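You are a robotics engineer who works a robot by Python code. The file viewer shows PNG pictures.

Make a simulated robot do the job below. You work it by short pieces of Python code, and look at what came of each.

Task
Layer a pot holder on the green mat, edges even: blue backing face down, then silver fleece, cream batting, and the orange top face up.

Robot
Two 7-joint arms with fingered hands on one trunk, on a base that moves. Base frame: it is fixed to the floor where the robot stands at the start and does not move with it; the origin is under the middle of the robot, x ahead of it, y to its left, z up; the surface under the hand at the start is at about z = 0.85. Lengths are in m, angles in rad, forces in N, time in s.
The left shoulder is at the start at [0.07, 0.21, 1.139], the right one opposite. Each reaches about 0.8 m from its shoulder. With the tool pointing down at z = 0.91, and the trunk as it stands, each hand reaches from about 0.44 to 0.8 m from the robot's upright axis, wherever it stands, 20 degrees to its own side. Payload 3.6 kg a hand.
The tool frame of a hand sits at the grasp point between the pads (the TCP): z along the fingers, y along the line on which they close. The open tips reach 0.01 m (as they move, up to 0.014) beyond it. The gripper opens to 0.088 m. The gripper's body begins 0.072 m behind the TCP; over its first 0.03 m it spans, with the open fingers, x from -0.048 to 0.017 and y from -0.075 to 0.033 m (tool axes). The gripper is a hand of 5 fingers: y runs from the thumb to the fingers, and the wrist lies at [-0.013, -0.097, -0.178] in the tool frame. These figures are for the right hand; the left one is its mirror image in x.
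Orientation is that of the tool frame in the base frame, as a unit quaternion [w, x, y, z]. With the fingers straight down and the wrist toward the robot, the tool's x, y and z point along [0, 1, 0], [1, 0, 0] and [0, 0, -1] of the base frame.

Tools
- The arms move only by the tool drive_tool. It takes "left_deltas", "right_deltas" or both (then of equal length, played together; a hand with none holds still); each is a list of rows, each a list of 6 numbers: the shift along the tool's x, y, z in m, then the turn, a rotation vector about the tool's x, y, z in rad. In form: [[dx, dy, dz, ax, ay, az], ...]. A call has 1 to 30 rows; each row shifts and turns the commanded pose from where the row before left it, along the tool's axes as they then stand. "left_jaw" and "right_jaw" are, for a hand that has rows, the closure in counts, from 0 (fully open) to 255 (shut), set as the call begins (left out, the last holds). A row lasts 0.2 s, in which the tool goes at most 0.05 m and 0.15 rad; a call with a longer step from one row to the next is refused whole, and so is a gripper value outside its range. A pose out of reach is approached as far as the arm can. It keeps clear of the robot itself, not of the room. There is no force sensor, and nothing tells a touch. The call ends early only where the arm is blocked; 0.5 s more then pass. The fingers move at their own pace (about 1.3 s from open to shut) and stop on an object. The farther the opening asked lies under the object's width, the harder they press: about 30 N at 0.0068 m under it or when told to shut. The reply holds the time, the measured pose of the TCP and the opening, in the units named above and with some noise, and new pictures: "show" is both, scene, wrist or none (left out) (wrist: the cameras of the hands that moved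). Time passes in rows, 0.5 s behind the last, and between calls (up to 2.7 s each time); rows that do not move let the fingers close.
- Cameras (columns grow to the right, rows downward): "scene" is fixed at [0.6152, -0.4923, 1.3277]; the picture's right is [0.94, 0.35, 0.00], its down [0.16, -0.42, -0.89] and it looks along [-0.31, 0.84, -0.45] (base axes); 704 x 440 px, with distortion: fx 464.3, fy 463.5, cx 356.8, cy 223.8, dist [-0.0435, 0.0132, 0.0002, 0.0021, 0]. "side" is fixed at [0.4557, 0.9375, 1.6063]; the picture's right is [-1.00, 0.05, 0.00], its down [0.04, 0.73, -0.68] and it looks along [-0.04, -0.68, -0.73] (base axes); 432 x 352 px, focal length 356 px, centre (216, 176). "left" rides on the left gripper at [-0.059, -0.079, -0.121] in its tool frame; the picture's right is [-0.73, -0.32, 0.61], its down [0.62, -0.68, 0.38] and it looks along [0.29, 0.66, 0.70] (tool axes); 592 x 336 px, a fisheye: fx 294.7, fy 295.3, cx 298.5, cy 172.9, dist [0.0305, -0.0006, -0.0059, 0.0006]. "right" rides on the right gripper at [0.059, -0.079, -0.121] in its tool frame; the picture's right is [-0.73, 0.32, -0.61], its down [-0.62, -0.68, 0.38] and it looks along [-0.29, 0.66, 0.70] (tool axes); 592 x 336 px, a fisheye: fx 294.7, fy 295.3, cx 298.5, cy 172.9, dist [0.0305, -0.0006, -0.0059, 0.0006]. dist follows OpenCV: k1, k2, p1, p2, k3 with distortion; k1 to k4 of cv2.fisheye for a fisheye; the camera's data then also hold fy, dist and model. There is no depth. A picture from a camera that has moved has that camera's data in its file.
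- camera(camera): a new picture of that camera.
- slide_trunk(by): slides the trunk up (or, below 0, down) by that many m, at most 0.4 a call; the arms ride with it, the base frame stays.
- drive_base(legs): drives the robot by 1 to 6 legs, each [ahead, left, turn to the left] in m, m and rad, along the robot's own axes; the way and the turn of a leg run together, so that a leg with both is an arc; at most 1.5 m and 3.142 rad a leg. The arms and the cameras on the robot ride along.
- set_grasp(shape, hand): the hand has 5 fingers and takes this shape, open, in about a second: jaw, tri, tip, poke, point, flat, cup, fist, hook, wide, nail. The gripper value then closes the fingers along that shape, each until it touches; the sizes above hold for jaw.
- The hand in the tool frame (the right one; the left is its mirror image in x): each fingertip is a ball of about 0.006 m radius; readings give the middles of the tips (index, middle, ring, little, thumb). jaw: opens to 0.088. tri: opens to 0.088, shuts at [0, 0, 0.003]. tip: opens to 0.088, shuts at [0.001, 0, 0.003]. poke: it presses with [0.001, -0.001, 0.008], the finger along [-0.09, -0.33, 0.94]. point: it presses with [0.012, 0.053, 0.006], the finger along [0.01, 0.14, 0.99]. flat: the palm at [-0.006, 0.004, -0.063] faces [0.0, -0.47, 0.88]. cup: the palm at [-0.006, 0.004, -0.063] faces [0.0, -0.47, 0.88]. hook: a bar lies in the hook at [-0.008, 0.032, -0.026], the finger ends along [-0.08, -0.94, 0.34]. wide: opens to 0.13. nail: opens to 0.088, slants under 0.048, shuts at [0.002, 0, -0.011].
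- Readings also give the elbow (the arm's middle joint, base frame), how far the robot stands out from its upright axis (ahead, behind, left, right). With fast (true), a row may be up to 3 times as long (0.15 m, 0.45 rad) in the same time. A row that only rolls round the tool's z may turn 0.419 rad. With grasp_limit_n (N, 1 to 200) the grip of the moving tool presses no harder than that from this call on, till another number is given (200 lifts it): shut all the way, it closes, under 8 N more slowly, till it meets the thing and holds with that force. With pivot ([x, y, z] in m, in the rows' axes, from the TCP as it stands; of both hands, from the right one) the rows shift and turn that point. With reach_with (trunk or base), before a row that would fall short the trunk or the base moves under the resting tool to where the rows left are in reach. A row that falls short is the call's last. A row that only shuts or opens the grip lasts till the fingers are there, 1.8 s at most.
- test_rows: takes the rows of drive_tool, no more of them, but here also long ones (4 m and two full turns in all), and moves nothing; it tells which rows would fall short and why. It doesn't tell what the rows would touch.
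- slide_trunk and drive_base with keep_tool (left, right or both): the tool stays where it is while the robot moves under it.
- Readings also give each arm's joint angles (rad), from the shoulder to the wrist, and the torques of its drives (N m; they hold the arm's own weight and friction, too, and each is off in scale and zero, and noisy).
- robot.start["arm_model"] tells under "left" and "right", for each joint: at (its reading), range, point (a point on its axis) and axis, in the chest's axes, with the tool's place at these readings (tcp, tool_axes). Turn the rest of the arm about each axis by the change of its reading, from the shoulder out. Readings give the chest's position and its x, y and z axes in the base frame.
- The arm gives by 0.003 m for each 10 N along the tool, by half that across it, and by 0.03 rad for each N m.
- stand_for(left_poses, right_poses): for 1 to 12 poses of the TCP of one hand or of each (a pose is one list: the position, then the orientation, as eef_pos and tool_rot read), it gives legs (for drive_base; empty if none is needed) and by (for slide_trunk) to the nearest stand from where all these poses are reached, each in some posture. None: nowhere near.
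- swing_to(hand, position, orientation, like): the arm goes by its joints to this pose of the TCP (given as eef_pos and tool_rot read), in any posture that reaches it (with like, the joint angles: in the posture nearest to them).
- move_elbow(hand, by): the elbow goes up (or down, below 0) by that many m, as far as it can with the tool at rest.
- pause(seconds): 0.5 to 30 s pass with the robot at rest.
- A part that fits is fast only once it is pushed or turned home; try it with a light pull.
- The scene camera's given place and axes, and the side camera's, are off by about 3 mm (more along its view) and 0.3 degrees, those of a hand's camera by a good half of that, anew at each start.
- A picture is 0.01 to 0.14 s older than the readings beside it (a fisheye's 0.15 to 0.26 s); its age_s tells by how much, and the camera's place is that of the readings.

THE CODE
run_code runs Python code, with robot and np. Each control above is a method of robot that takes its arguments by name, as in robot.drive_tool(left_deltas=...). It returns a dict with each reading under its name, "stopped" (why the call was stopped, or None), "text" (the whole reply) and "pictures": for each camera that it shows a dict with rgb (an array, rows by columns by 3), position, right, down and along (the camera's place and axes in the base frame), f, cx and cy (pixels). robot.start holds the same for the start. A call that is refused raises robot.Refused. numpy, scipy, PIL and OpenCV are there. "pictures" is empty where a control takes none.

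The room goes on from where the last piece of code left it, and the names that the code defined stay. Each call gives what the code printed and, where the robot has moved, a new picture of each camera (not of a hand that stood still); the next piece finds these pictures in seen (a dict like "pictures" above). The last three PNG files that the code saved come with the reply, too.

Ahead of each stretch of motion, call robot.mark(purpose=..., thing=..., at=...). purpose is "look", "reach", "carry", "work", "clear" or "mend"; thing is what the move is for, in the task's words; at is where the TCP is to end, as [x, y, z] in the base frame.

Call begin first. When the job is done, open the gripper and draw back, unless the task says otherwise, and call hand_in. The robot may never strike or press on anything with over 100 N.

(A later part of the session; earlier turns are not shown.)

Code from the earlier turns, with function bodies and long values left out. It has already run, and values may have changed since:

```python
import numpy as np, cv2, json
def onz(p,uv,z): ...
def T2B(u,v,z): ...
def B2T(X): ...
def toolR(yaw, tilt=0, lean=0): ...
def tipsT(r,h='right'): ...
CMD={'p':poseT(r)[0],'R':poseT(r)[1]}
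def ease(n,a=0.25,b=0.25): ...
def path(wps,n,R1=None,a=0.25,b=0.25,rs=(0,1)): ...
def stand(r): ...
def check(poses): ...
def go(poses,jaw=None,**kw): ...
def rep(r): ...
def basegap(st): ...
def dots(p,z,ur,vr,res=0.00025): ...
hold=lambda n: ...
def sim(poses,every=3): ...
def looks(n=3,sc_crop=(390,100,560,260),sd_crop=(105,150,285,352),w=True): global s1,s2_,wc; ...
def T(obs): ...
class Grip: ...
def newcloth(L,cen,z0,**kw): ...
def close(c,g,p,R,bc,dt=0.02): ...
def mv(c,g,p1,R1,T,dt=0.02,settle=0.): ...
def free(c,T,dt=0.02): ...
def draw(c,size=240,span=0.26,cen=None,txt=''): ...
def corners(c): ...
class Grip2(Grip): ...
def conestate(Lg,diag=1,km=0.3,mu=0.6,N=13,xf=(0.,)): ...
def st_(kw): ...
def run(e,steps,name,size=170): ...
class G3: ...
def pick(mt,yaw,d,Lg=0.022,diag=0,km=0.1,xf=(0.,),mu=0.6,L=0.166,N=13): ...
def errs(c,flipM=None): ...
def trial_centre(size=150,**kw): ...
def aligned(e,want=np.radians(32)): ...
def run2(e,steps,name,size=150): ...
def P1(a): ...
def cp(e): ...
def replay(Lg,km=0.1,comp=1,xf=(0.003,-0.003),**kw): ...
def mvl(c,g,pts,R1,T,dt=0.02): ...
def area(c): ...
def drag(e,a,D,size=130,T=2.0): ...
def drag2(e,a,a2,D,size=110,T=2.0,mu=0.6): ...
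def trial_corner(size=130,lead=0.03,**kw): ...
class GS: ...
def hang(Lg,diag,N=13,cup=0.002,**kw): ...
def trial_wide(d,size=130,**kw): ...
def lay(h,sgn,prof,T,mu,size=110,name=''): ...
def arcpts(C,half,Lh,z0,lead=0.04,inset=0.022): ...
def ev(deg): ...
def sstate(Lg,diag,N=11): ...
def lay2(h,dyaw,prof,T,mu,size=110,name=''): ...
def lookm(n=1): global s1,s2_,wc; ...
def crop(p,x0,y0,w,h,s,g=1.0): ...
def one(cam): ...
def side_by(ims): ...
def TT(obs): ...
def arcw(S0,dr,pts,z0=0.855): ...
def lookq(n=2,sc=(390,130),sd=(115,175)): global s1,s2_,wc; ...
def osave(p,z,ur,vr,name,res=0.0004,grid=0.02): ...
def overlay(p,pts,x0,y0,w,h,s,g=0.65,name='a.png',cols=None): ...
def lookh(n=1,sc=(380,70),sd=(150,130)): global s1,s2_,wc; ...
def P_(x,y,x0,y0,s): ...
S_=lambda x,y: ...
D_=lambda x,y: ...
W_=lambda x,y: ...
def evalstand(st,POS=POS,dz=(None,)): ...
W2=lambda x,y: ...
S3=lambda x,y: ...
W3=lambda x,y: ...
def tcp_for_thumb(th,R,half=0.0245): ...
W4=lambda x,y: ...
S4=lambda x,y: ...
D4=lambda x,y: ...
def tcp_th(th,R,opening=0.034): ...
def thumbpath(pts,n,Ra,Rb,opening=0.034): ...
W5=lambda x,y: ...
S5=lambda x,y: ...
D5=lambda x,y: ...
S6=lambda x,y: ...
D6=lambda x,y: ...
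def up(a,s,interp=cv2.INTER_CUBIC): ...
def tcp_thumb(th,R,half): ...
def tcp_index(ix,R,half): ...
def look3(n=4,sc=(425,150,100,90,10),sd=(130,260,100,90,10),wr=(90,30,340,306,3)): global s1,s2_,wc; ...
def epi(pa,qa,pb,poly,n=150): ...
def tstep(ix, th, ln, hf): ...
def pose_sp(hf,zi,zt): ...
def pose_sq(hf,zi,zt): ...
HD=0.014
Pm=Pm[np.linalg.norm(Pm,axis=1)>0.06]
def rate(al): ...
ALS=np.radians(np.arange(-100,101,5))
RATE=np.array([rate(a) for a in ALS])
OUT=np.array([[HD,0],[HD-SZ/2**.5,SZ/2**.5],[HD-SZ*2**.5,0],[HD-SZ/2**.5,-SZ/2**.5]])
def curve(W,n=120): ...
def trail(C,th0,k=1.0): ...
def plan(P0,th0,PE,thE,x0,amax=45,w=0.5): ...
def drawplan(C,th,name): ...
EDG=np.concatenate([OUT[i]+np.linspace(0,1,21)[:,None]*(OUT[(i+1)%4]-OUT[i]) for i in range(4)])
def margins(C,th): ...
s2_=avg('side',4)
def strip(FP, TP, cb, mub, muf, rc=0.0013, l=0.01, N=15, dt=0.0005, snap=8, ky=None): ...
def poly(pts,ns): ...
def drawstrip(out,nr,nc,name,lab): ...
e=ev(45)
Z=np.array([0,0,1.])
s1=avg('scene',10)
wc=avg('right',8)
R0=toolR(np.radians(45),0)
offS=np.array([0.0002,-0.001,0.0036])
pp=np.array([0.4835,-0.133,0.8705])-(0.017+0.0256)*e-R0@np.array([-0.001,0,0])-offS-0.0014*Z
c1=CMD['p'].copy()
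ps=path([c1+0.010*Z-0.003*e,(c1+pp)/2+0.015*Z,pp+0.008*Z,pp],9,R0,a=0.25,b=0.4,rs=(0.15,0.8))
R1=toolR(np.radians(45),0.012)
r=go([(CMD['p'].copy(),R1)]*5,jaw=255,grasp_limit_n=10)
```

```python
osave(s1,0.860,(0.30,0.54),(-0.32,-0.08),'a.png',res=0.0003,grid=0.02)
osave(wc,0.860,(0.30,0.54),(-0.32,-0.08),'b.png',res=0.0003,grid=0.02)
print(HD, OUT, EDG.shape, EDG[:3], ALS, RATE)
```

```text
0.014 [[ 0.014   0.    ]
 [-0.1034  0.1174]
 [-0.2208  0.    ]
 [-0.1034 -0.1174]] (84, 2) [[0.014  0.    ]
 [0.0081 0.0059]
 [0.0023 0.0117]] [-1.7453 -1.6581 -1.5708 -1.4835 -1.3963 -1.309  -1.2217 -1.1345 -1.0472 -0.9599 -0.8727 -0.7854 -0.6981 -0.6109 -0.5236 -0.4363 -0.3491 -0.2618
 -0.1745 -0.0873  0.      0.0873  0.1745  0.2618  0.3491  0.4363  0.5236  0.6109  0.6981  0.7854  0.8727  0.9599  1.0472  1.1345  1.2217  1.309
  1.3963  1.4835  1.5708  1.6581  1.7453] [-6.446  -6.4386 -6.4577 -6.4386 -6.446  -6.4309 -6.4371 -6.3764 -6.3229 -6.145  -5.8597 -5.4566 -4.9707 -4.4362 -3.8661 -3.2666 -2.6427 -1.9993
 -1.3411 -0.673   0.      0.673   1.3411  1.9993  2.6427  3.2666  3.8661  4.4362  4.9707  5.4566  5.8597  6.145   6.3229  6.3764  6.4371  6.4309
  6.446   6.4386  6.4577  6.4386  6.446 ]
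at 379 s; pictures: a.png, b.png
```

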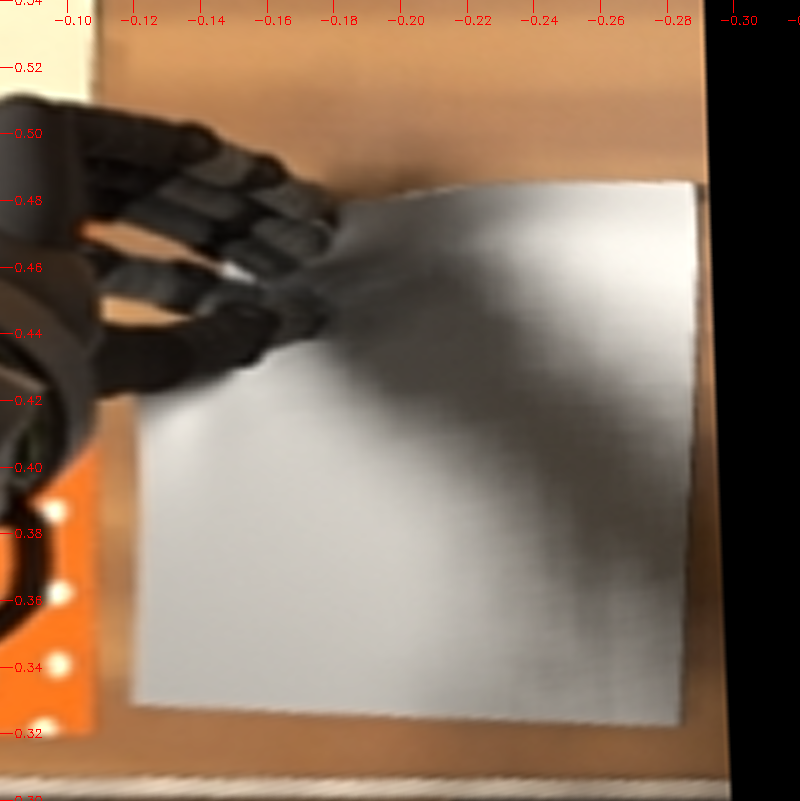

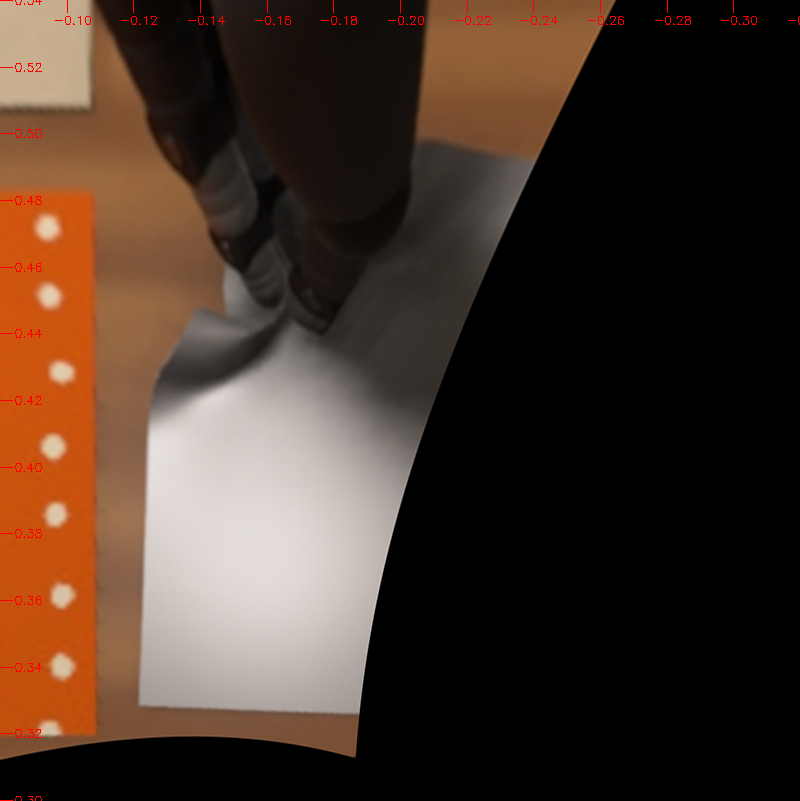

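```python
robot.mark(purpose='carry',thing='silver fleece',at=T2B(0.72,0.43,0.875).round(3).tolist())
c2=CMD['p'].copy()
ps=path([c2+0.010*Z+0.001*e,c2+0.024*Z+0.014*e],5,R0,a=0.3,b=0.4)
r=go(ps)
print(tipsT(r).round(4), r['right_fingertips'])
look3(4,sc=(280,295,170,145,6),sd=(160,80,90,70,11),wr=(0,60,400,276,3))
```

```text
t 380.5 stopped None pT [ 0.462  -0.1523  0.8919] err [-0.0004 -0.0007  0.0038] rot err [-0.001 -0.004  0.001] open 0.0
   q [ 1.25   2.541 -2.058  1.93   2.522 -0.513 -1.44 ] tq [-8.12, 3.59, 5.8, -0.39, 0.23, -0.01, 0.1] elbow [ 0.182 -0.218  1.258] chest z 1.1969 {'gift': 0.201, 'st2': 0.261}
    ["right joints allow a turn about the tool's z of: [1.222, -2.618]"]
[[ 0.4606 -0.1469  0.8887]
 [ 0.47   -0.1566  0.8891]
 [ 0.4778 -0.1688  0.8912]
 [ 0.4883 -0.1772  0.9026]
 [ 0.4547 -0.1595  0.8887]] [[0.0048, 0.0028, 0.0032], [-0.0087, 0.0026, 0.0028], [-0.0229, -0.0005, 0.0008], [-0.0363, 0.001, -0.0106], [0.0, -0.0103, 0.0032]]
at 381 s; pictures: scene, right, side, a.png, b.png, c.png
```

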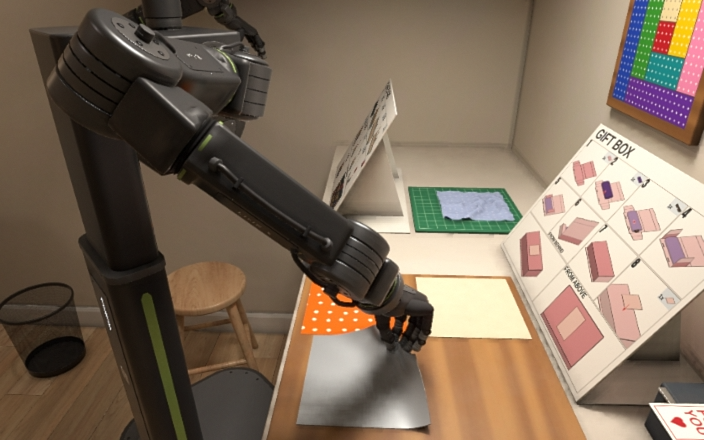

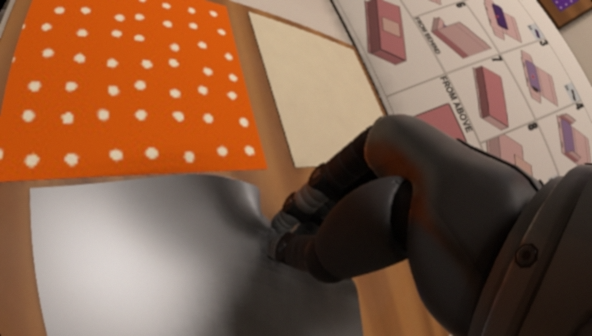

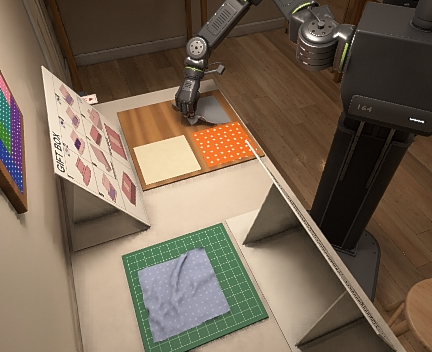

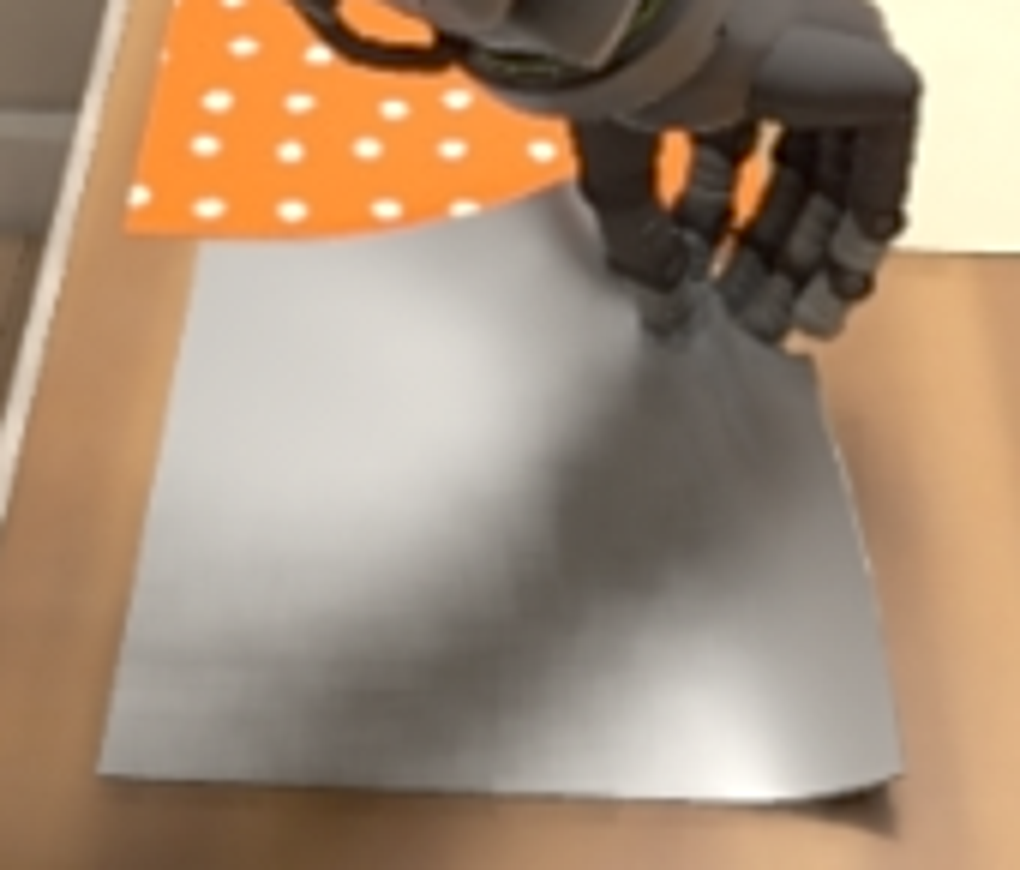

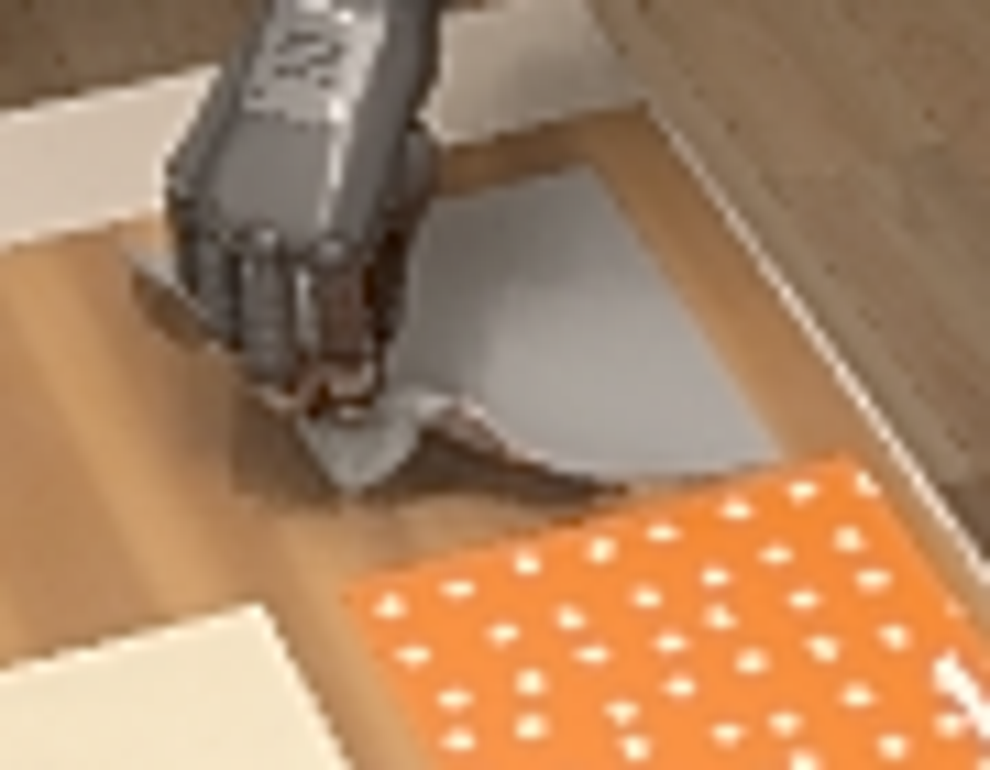

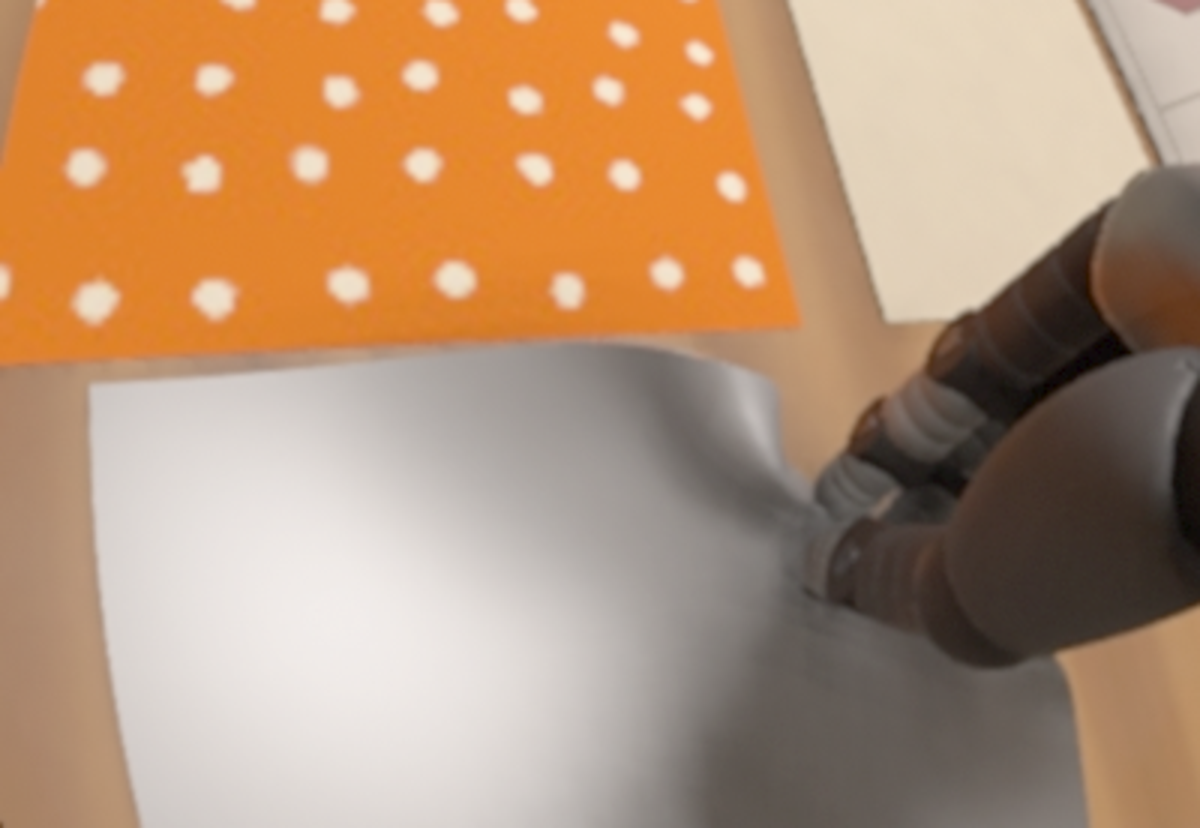

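```python
def setgeom(hd,front=0.025,rmin=0.05):
    global HD,OUT,EDG,Pm,RATE
    HD=hd; h=0.1174
    OUT=np.array([[front,hd-front],[hd-h,h],[hd-2*h,0],[hd-h,-h],[front,-(hd-front)]])
    EDG=np.concatenate([np.linspace(OUT[i],OUT[(i+1)%5],20) for i in range(5)])
    g=np.linspace(-0.079,0.079,20); a,b=np.meshgrid(g,g); Pm=np.c_[(a+b).ravel()/2**.5+hd-h,(a-b).ravel()/2**.5]
    Pm=Pm[(Pm[:,0]<-rmin)]
    RATE=np.array([rate(a) for a in ALS])
setgeom(0.060,rmin=0.06); print(1/(RATE[21]/ALS[21]))
P0=np.array([0.459,-0.155]); PE=np.array([0.673,0.387])+0.056*ev(45.5)[:2]
W,C,th=plan(P0,np.radians(43),PE,np.radians(45.5),[[0.55,-0.02],[0.575,0.13],[0.59,0.25],[0.635,0.35],[0.68,0.41]],amax=50,w=0.5)
drawplan(C,th,'a.png')
for i in range(0,120,8): print(C[i].round(3),np.degrees(th[i]).round(0))
```

```text
0.10605025575025469
2.5716656695167557 [[0.459, -0.155], [0.56, -0.017], [0.586, 0.125], [0.588, 0.28], [0.656, 0.346], [0.649, 0.393], [0.712, 0.427]] end 50.7 margins [ 0.007  0.01  -0.026] pull [-46.  38.]
[ 0.459 -0.155] 43.0
[ 0.49 -0.12] 45.0
[ 0.519 -0.083] 47.0
[ 0.545 -0.046] 50.0
[ 0.566 -0.005] 55.0
[0.581 0.038] 61.0
[0.588 0.083] 68.0
[0.585 0.132] 78.0
[0.576 0.183] 87.0
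[0.57  0.231] 90.0
[0.582 0.272] 84.0
[0.619 0.303] 68.0
[0.653 0.335] 59.0
[0.65 0.38] 72.0
[0.666 0.413] 69.0
at 381 s; pictures: a.png
```

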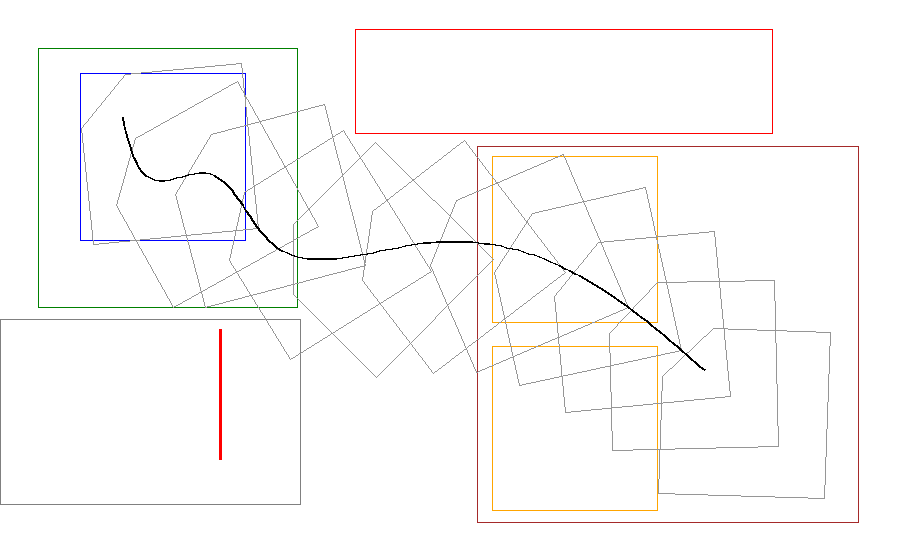

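```python
zc=0.899
ps=path([[0.474,-0.139,zc-0.003],[0.52,-0.081,zc],[0.556,-0.025,zc],[0.584,0.04,zc],[0.596,0.10,zc]],18,toolR(np.radians(55),0),a=0.2,b=0.2,rs=(0.2,1))
check(ps); sim(ps,3)
r=go(ps)
print(tipsT(r).round(4), r['right_fingertips'])
look3(4,sc=(290,220,250,150,4),sd=(120,110,150,110,7),wr=(0,60,400,276,3))
```

```text
max step 0.0203 0.015
every row is in reach
right fingertips at the last pose, as now bent (base frame): [[0.528, 0.289, 0.899], [0.541, 0.284, 0.899], [0.554, 0.277, 0.902], [0.567, 0.276, 0.912], [0.529, 0.275, 0.899]]
[ 0.48 -0.13  0.9 ] e0.000 m0.08 g0.18 s0.26
[ 0.52 -0.09  0.9 ] e0.000 m0.23 g0.15 s0.26
[ 0.55 -0.04  0.9 ] e0.000 m0.38 g0.12 s0.26
[0.58 0.02 0.9 ] e0.000 m0.44 g0.10 s0.23
[0.59 0.08 0.9 ] e0.000 m0.44 g0.08 s0.18
[0.6 0.1 0.9] e0.000 m0.43 g0.08 s0.17
t 385.1 stopped None pT [0.596  0.0994 0.9026] err [ 0.     -0.0006  0.0036] rot err [ 0.006 -0.001 -0.004] open 0.0
   q [ 0.093  2.002 -0.918  2.018  2.269 -0.045 -0.586] tq [5.34, 11.45, 4.46, -0.86, 0.02, 0.22, 0.05] elbow [ 0.415 -0.12   1.304] chest z 1.1964 {'gift': 0.083, 'st2': 0.164}
    ["right joints allow a turn about the tool's z of: [0.698, -1.396]"]
[[0.5937 0.1044 0.8994]
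 [0.6046 0.0965 0.8998]
 [0.6145 0.0859 0.9018]
 [0.6264 0.0795 0.9132]
 [0.5901 0.0909 0.8995]] [[0.0048, 0.0028, 0.0032], [-0.0087, 0.0026, 0.0028], [-0.0229, -0.0005, 0.0008], [-0.0363, 0.001, -0.0106], [0.0, -0.0103, 0.0032]]
at 385 s; pictures: scene, right, side, a.png, b.png, c.png
```

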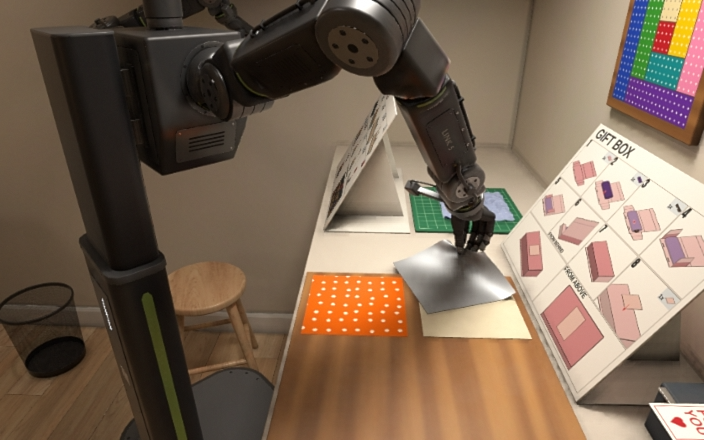

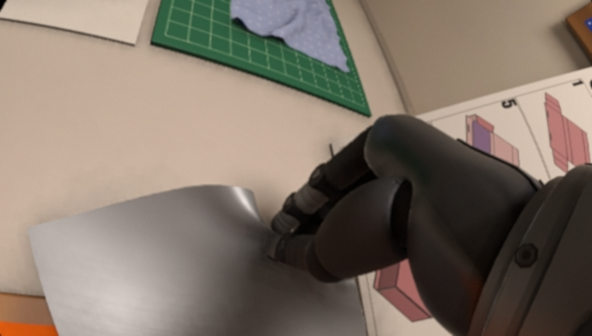

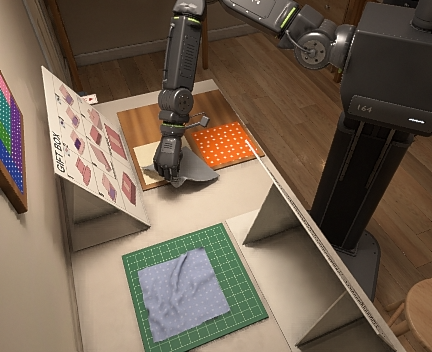

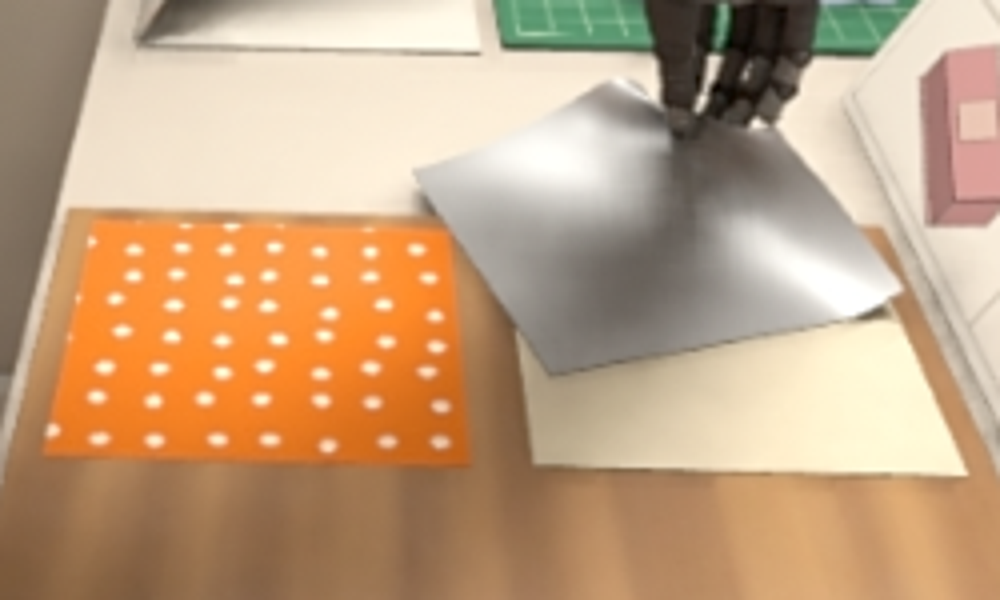

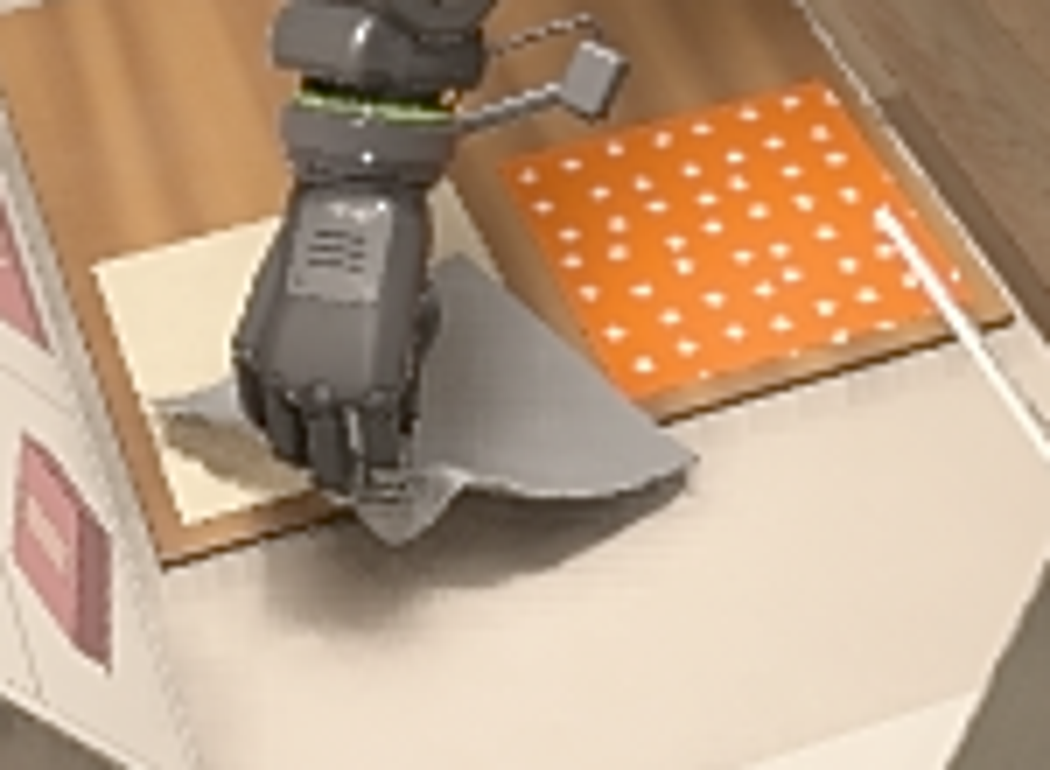

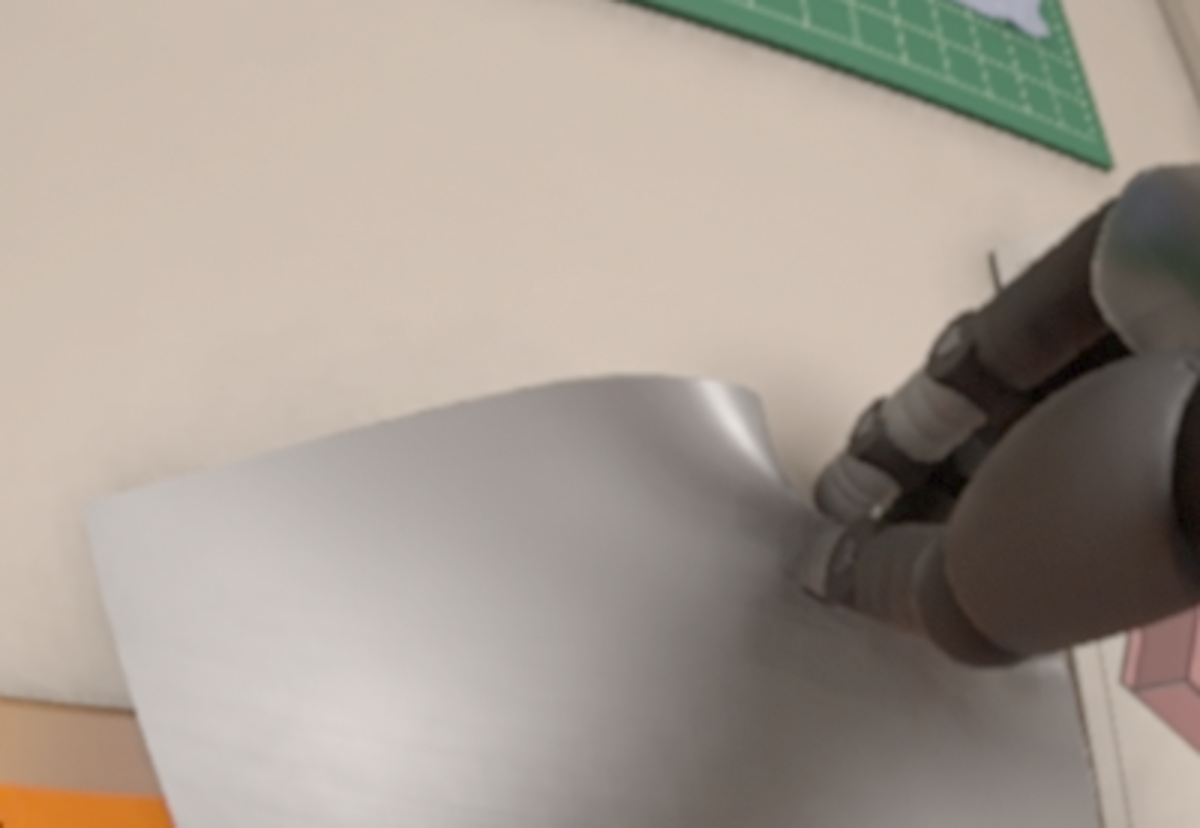

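```python
S=lambda x,y:(s1,P_(x,y,290,220,4)); D_=lambda x,y:(s2_,P_(x,y,120,110,7))
cs={'A':T([S(414,174),D_(700,457)]),'D':T([S(551,376),D_(457,252)]),'C':T([S(903,291),D_(155,405)])}
print(cs)
A_,D__,C_=[cs[k][0][:2] for k in 'ADC']; cen=(A_+C_)/2; print('cen',cen,'head',np.degrees(np.arctan2(*(cen-D__)[::-1])),np.degrees(np.arctan2(*(A_-C_)[::-1]))-90,'AC',np.linalg.norm(A_-C_))
h=np.array([0.5945,0.0955]); print('hitch-cen',h-cen,np.linalg.norm(h-cen),'hitch-D',np.linalg.norm(h-D__),np.degrees(np.arctan2(*(h-D__)[::-1])))
for z in (0.87,0.875,0.88,0.885,0.89): print(B2T(onz(s2_,P_(398,545,120,110,7),z)).round(3))
C1=curve([[0.459,-0.155],[0.474,-0.139],[0.52,-0.081],[0.556,-0.025],[0.584,0.04],[0.596,0.10]]); print(np.degrees(trail(C1,np.radians(43))[0][-1]))
crop(wc,200,0,180,120,6,0.7).save('a.png')
```

```text
{'A': (array([0.468, 0.102, 0.862]), [0.0022, 0.0022]), 'D': (array([ 0.519, -0.053,  0.861]), [0.0007, 0.0007]), 'C': (array([ 0.669, -0.002,  0.87 ]), [0.0041, 0.0041])}
cen [0.5685 0.05  ] head 64.33187405488337 62.64237002055765 AC 0.22631173190977089
hitch-cen [0.026  0.0455] 0.05240467536394059 hitch-D 0.16659081607339582 63.0504191633375
[[0.596 0.109 0.87 ]]
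[[0.597 0.113 0.875]]
[[0.597 0.118 0.88 ]]
[[0.598 0.122 0.885]]
[[0.599 0.126 0.89 ]]
68.24225862785447
at 385 s; pictures: a.png
```

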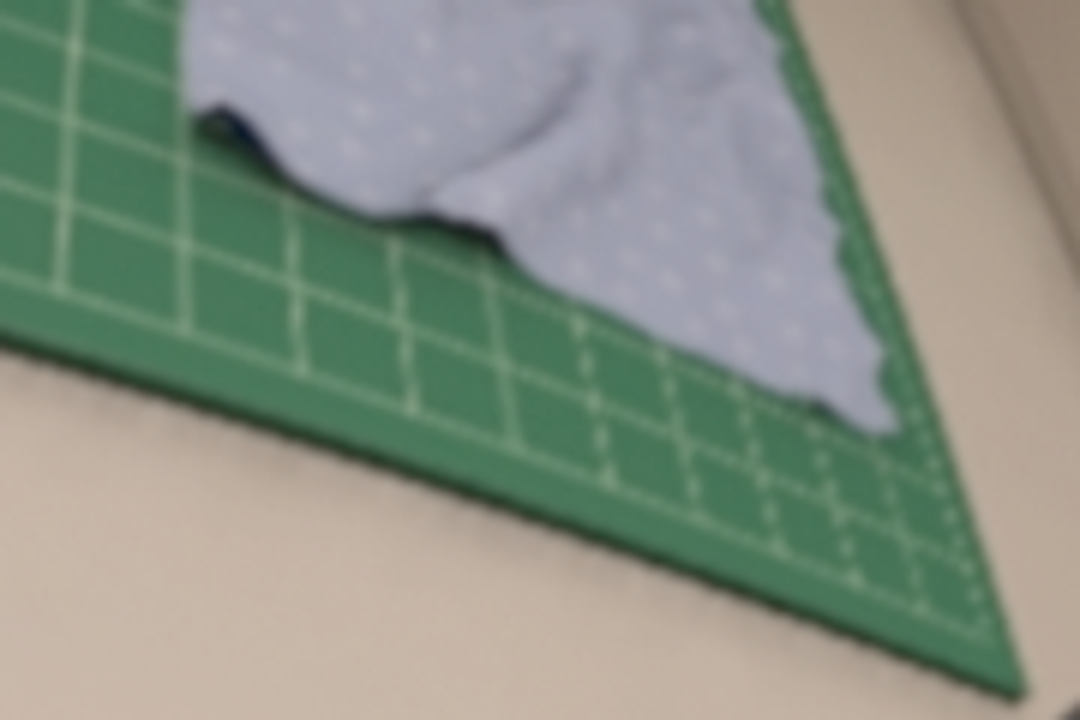

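```python
ps=path([[0.606,0.16,0.908],[0.616,0.23,0.917],[0.628,0.29,0.922],[0.66,0.355,0.922],[0.709,0.424,0.92]],26,toolR(np.radians(44),0),a=0.15,b=0.2,rs=(0.0,0.6))
check(ps); sim(ps,2)
```

```text
max step 0.0164 0.015
every row is in reach
right fingertips at the last pose, as now bent (base frame): [[0.531, 0.633, 0.919], [0.543, 0.626, 0.919], [0.554, 0.616, 0.922], [0.567, 0.612, 0.932], [0.53, 0.619, 0.919]]
[0.6  0.11 0.9 ] e0.000 m0.51 g0.08 s0.16
[0.6  0.13 0.9 ] e0.000 m0.48 g0.07 s0.13
[0.61 0.16 0.91] e0.000 m0.38 g0.07 s0.10
[0.61 0.2  0.91] e0.000 m0.25 g0.07 s0.08
[0.62 0.23 0.92] e0.000 m0.13 g0.07 s0.06
[0.62 0.26 0.92] e0.000 m0.01 g0.08 s0.05
[0.63 0.29 0.92] e0.001 m0.00 g0.10 s0.04
[0.64 0.32 0.92] e0.004 m0.00 g0.11 s0.05
[0.66 0.35 0.92] e0.006 m0.00 g0.12 s0.06
[0.68 0.38 0.92] e0.000 m0.03 g0.14 s0.06
[0.69 0.4  0.92] e0.000 m0.00 g0.15 s0.07
[0.7  0.42 0.92] e0.013 m0.00 g0.16 s0.07
[0.71 0.42 0.92] e0.017 m0.00 g0.16 s0.07
at 385 s; pictures: scene, side
```

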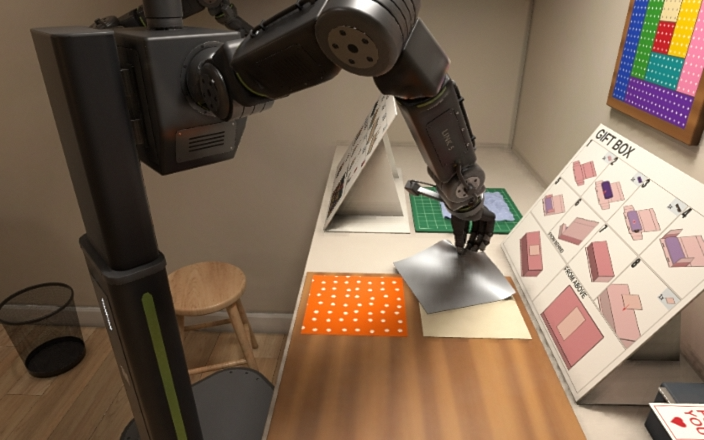

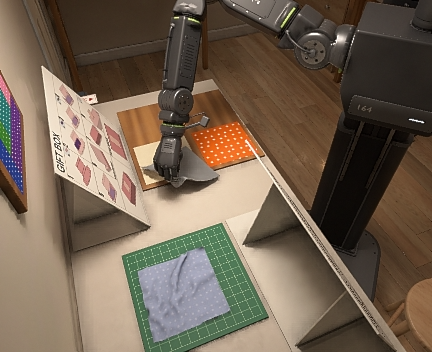

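```python
ps=path([[0.606,0.16,0.908],[0.614,0.215,0.916],[0.622,0.265,0.921]],13,toolR(np.radians(47),0),a=0.2,b=0.25,rs=(0.0,1))
r=go(ps)
print(tipsT(r).round(4), r['right_fingertips'])
look3(4,sc=(370,165,170,125,6),sd=(110,160,150,150,7),wr=(0,0,400,336,3))
```

```text
t 388.2 stopped None pT [0.6209 0.264  0.9241] err [-0.0011 -0.001   0.0031] rot err [-0.     0.008 -0.005] open 0.0
   q [-0.731  2.517 -0.187  1.962  2.698  0.234 -0.25 ] tq [12.38, 5.55, 2.2, -2.01, 0.03, 0.36, 0.11] elbow [0.467 0.079 1.358] chest z 1.1961 {'gift': 0.089, 'st2': 0.045}
    ["right joints allow a turn about the tool's z of: [0.0, -1.571]"]
[[0.6193 0.2693 0.9209]
 [0.629  0.26   0.9212]
 [0.6374 0.2481 0.9231]
 [0.6483 0.24   0.9344]
 [0.6148 0.2571 0.9204]] [[0.0048, 0.0028, 0.0032], [-0.0087, 0.0026, 0.0028], [-0.0229, -0.0005, 0.0008], [-0.0363, 0.001, -0.0106], [-0.0002, -0.0092, 0.0037]]
at 388 s; pictures: scene, right, side, a.png, b.png, c.png
```

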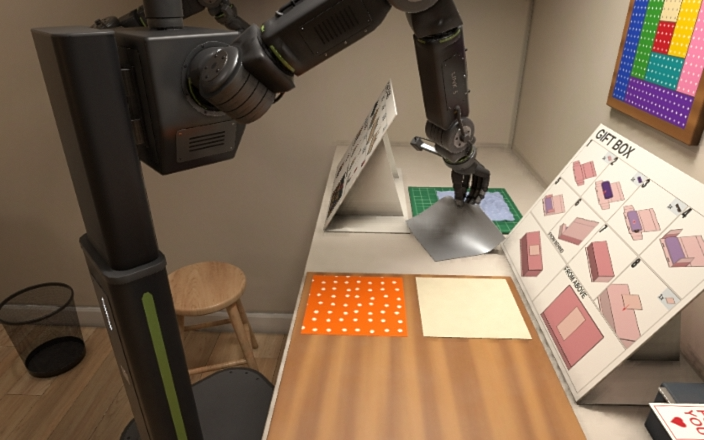

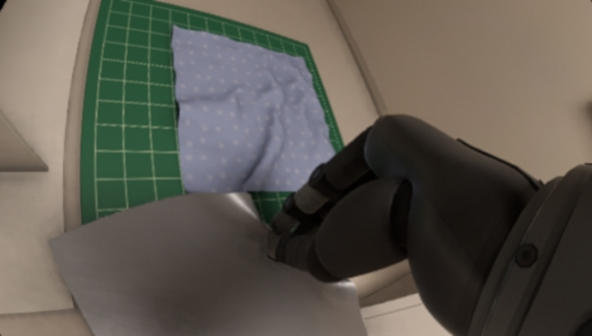

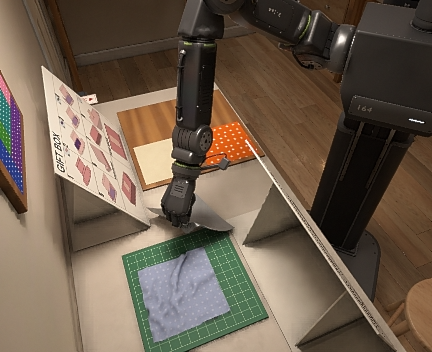

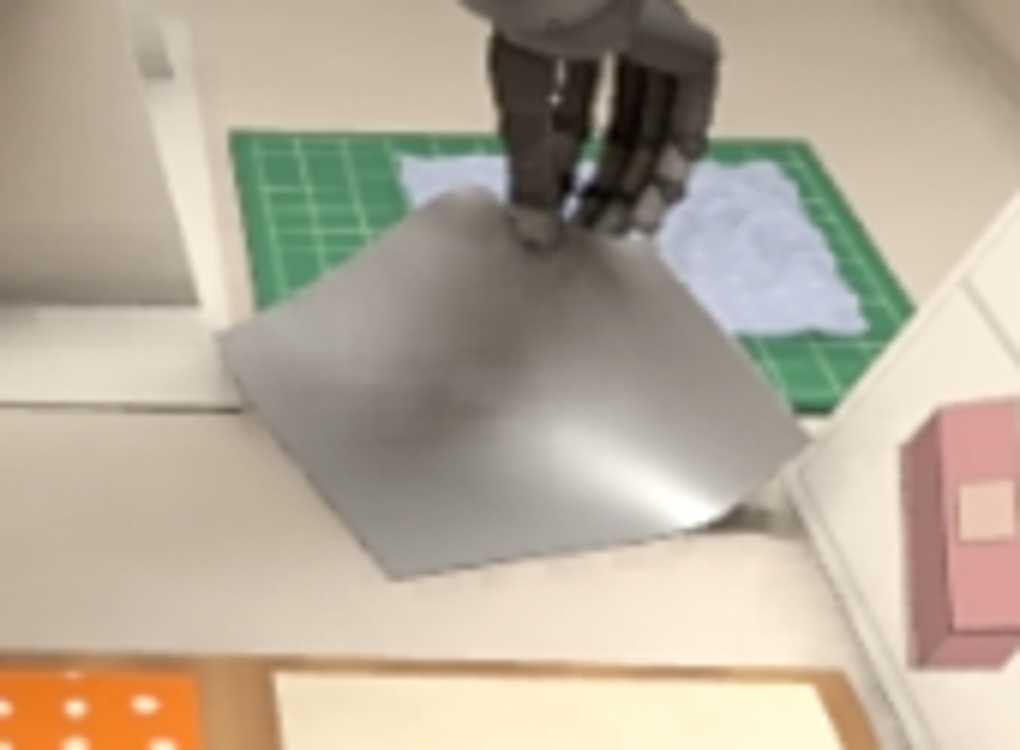

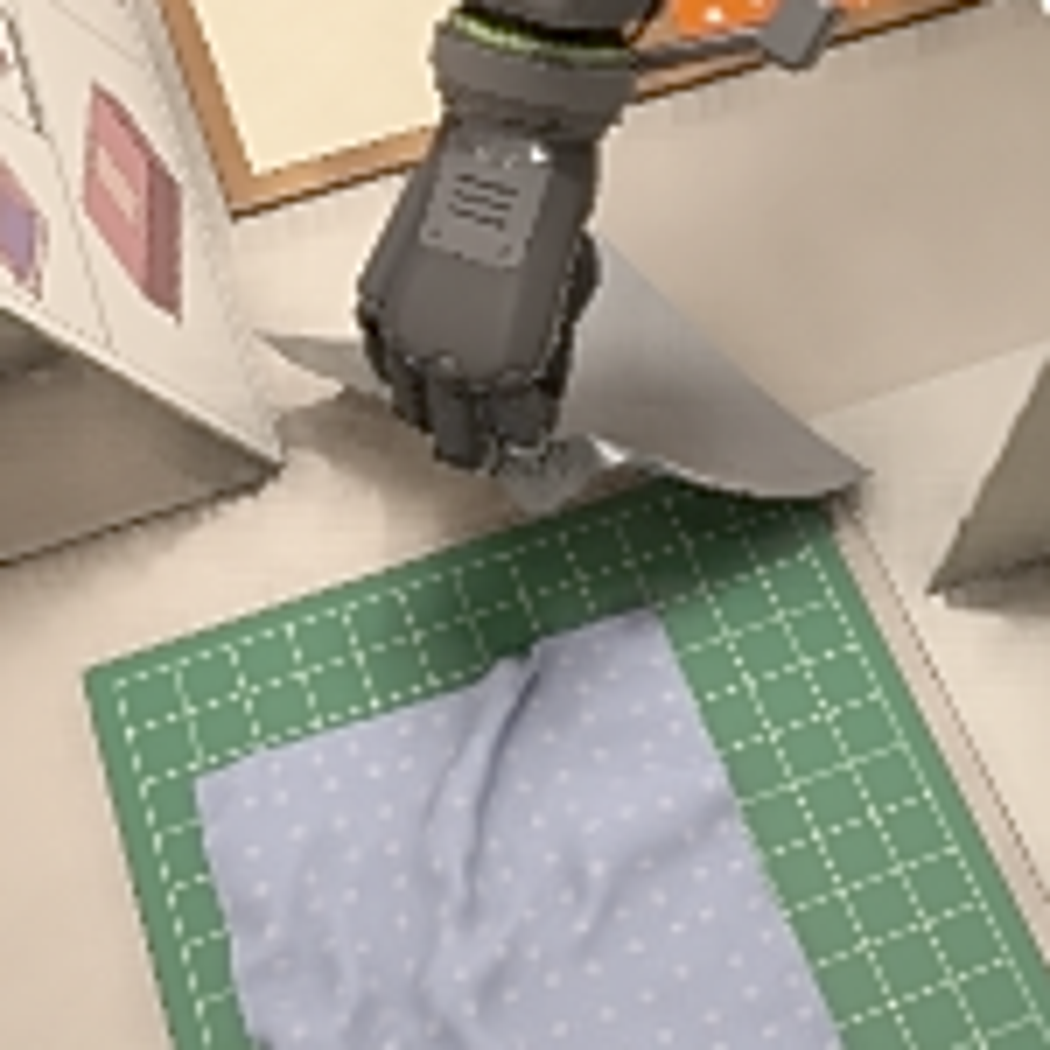

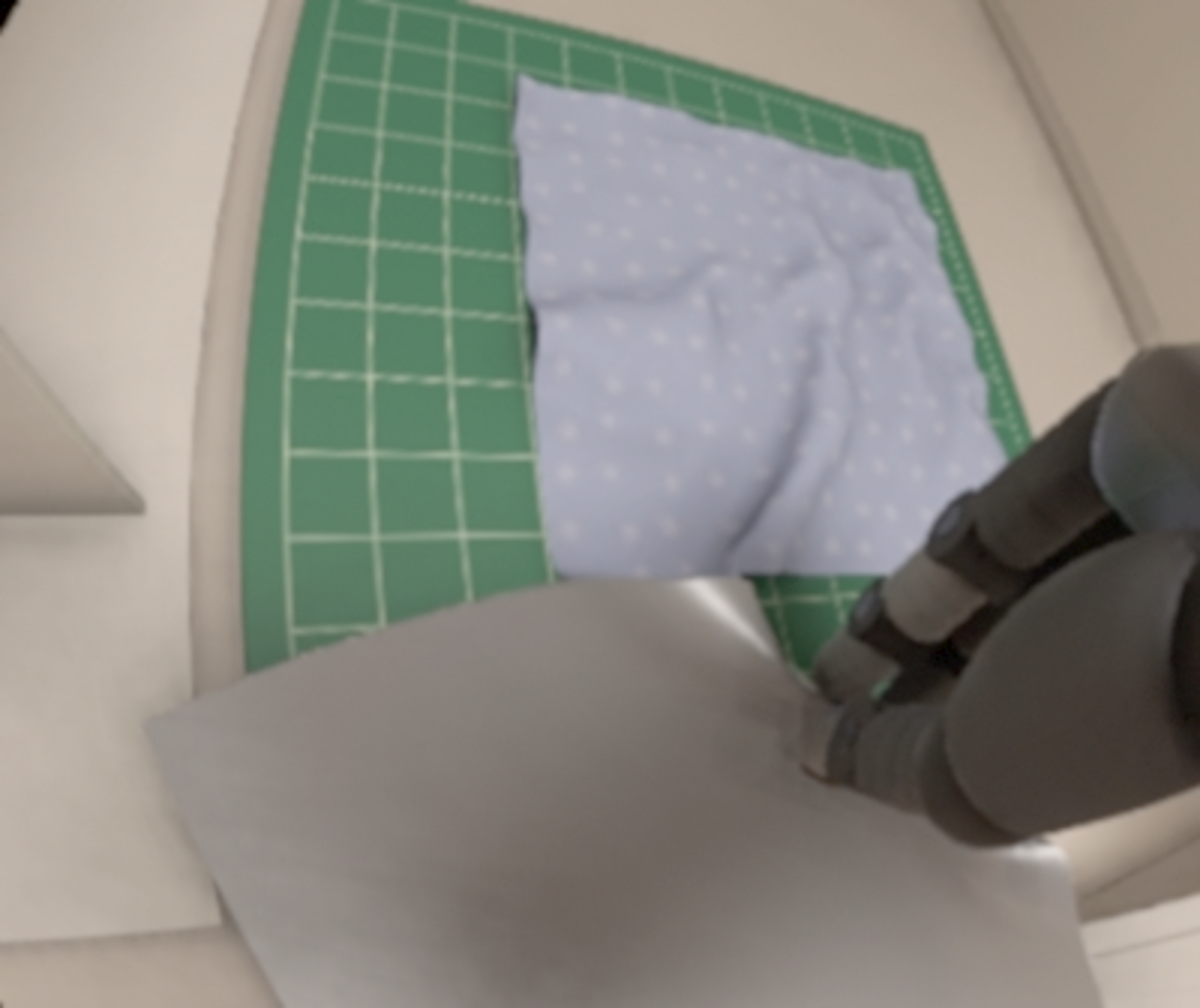

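```python
S=lambda x,y:(s1,P_(x,y,370,165,6)); D_=lambda x,y:(s2_,P_(x,y,110,160,7)); W_=lambda x,y:(wc,P_(x,y,0,0,3))
print('A',T([S(218,337),D_(874,474),W_(146,722)])); print('C',T([S(815,442),D_(254,333)])); print('D',B2T(onz(*S(393,579),0.853)).round(3))
print('blue A',T([S(398,155),W_(519,73)]),'blue B',T([S(775,162),W_(910,172)]),'blue C',T([S(868,331),D_(194,777)]),'blue D',B2T(onz(*D_(655,608),0.862)).round(3))
print([ (j['range']) for j in robot.start['arm_model']['right']['joints']] if 'joints' in robot.start['arm_model']['right'] else robot.start['arm_model']['right'].keys())
for yaw in (47,42,36):
    ps=path([[0.636,0.305,0.922],[0.665,0.36,0.922],[0.709,0.424,0.915]],14,toolR(np.radians(yaw),0),a=0.2,b=0.25,rs=(0.0,1))
    check(ps)
sim(ps,2)
```

```text
A (array([0.502, 0.282, 0.864]), [0.0035, 0.003, 0.0016])
C (array([0.693, 0.159, 0.889]), [0.0018, 0.0018])
D [[0.553 0.125 0.853]]
blue A (array([0.595, 0.475, 0.859]), [0.0015, 0.0015]) blue B (array([0.763, 0.481, 0.856]), [0.0001, 0.0001]) blue C (array([0.755, 0.307, 0.858]), [0.0017, 0.0017]) blue D [[0.591 0.306 0.862]]
dict_keys(['at', 'range', 'point', 'axis', 'slides', 'tcp', 'tool_axes'])
max step 0.0168 0.0
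right hand would fall short: row 5, 7, 9, 11 (row 5: joint 2, 5 at its end (1 is at the shoulder); short by 0.017 m and 0.017 rad; another posture of the arm reaches the last pose; with reach_with the robot looks for a place from which the rows are in reach)
right fingertips at the last pose, as now bent (base frame): [[0.531, 0.633, 0.914], [0.543, 0.626, 0.914], [0.555, 0.617, 0.917], [0.567, 0.614, 0.927], [0.531, 0.62, 0.914]]
max step 0.0168 0.008
right hand would fall short: row 4, 6, 7, 8, 10, 12 (row 4: joint 2, 5 at its end (1 is at the shoulder); short by 0.009 m and 0.017 rad; another posture of the arm reaches the last pose; with reach_with the robot looks for a place from which the rows are in reach)
right fingertips at the last pose, as now bent (base frame): [[0.531, 0.633, 0.914], [0.543, 0.625, 0.914], [0.554, 0.616, 0.917], [0.566, 0.611, 0.927], [0.53, 0.62, 0.914]]
max step 0.0168 0.018
right hand would fall short: row 4, 5, 6, 7, 8, 9, 10, 11, 13 (row 4: joint 2, 5 at its end (1 is at the shoulder); short by 0.017 m and 0.017 rad; another posture of the arm reaches the last pose; with reach_with the robot looks for a place from which the rows are in reach)
right fingertips at the last pose, as now bent (base frame): [[0.532, 0.633, 0.914], [0.543, 0.624, 0.914], [0.553, 0.614, 0.917], [0.564, 0.608, 0.927], [0.529, 0.62, 0.914]]
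[0.63 0.28 0.92] e0.000 m0.00 g0.09 s0.05
[0.64 0.31 0.92] e0.002 m0.00 g0.10 s0.05
[0.65 0.34 0.92] e0.006 m0.00 g0.11 s0.06
[0.67 0.37 0.92] e0.009 m0.00 g0.11 s0.07
[0.69 0.39 0.92] e0.000 m0.00 g0.15 s0.06
[0.7  0.42 0.92] e0.014 m0.00 g0.16 s0.07
[0.71 0.42 0.92] e0.021 m0.00 g0.16 s0.07
at 388 s; pictures: scene, side
```

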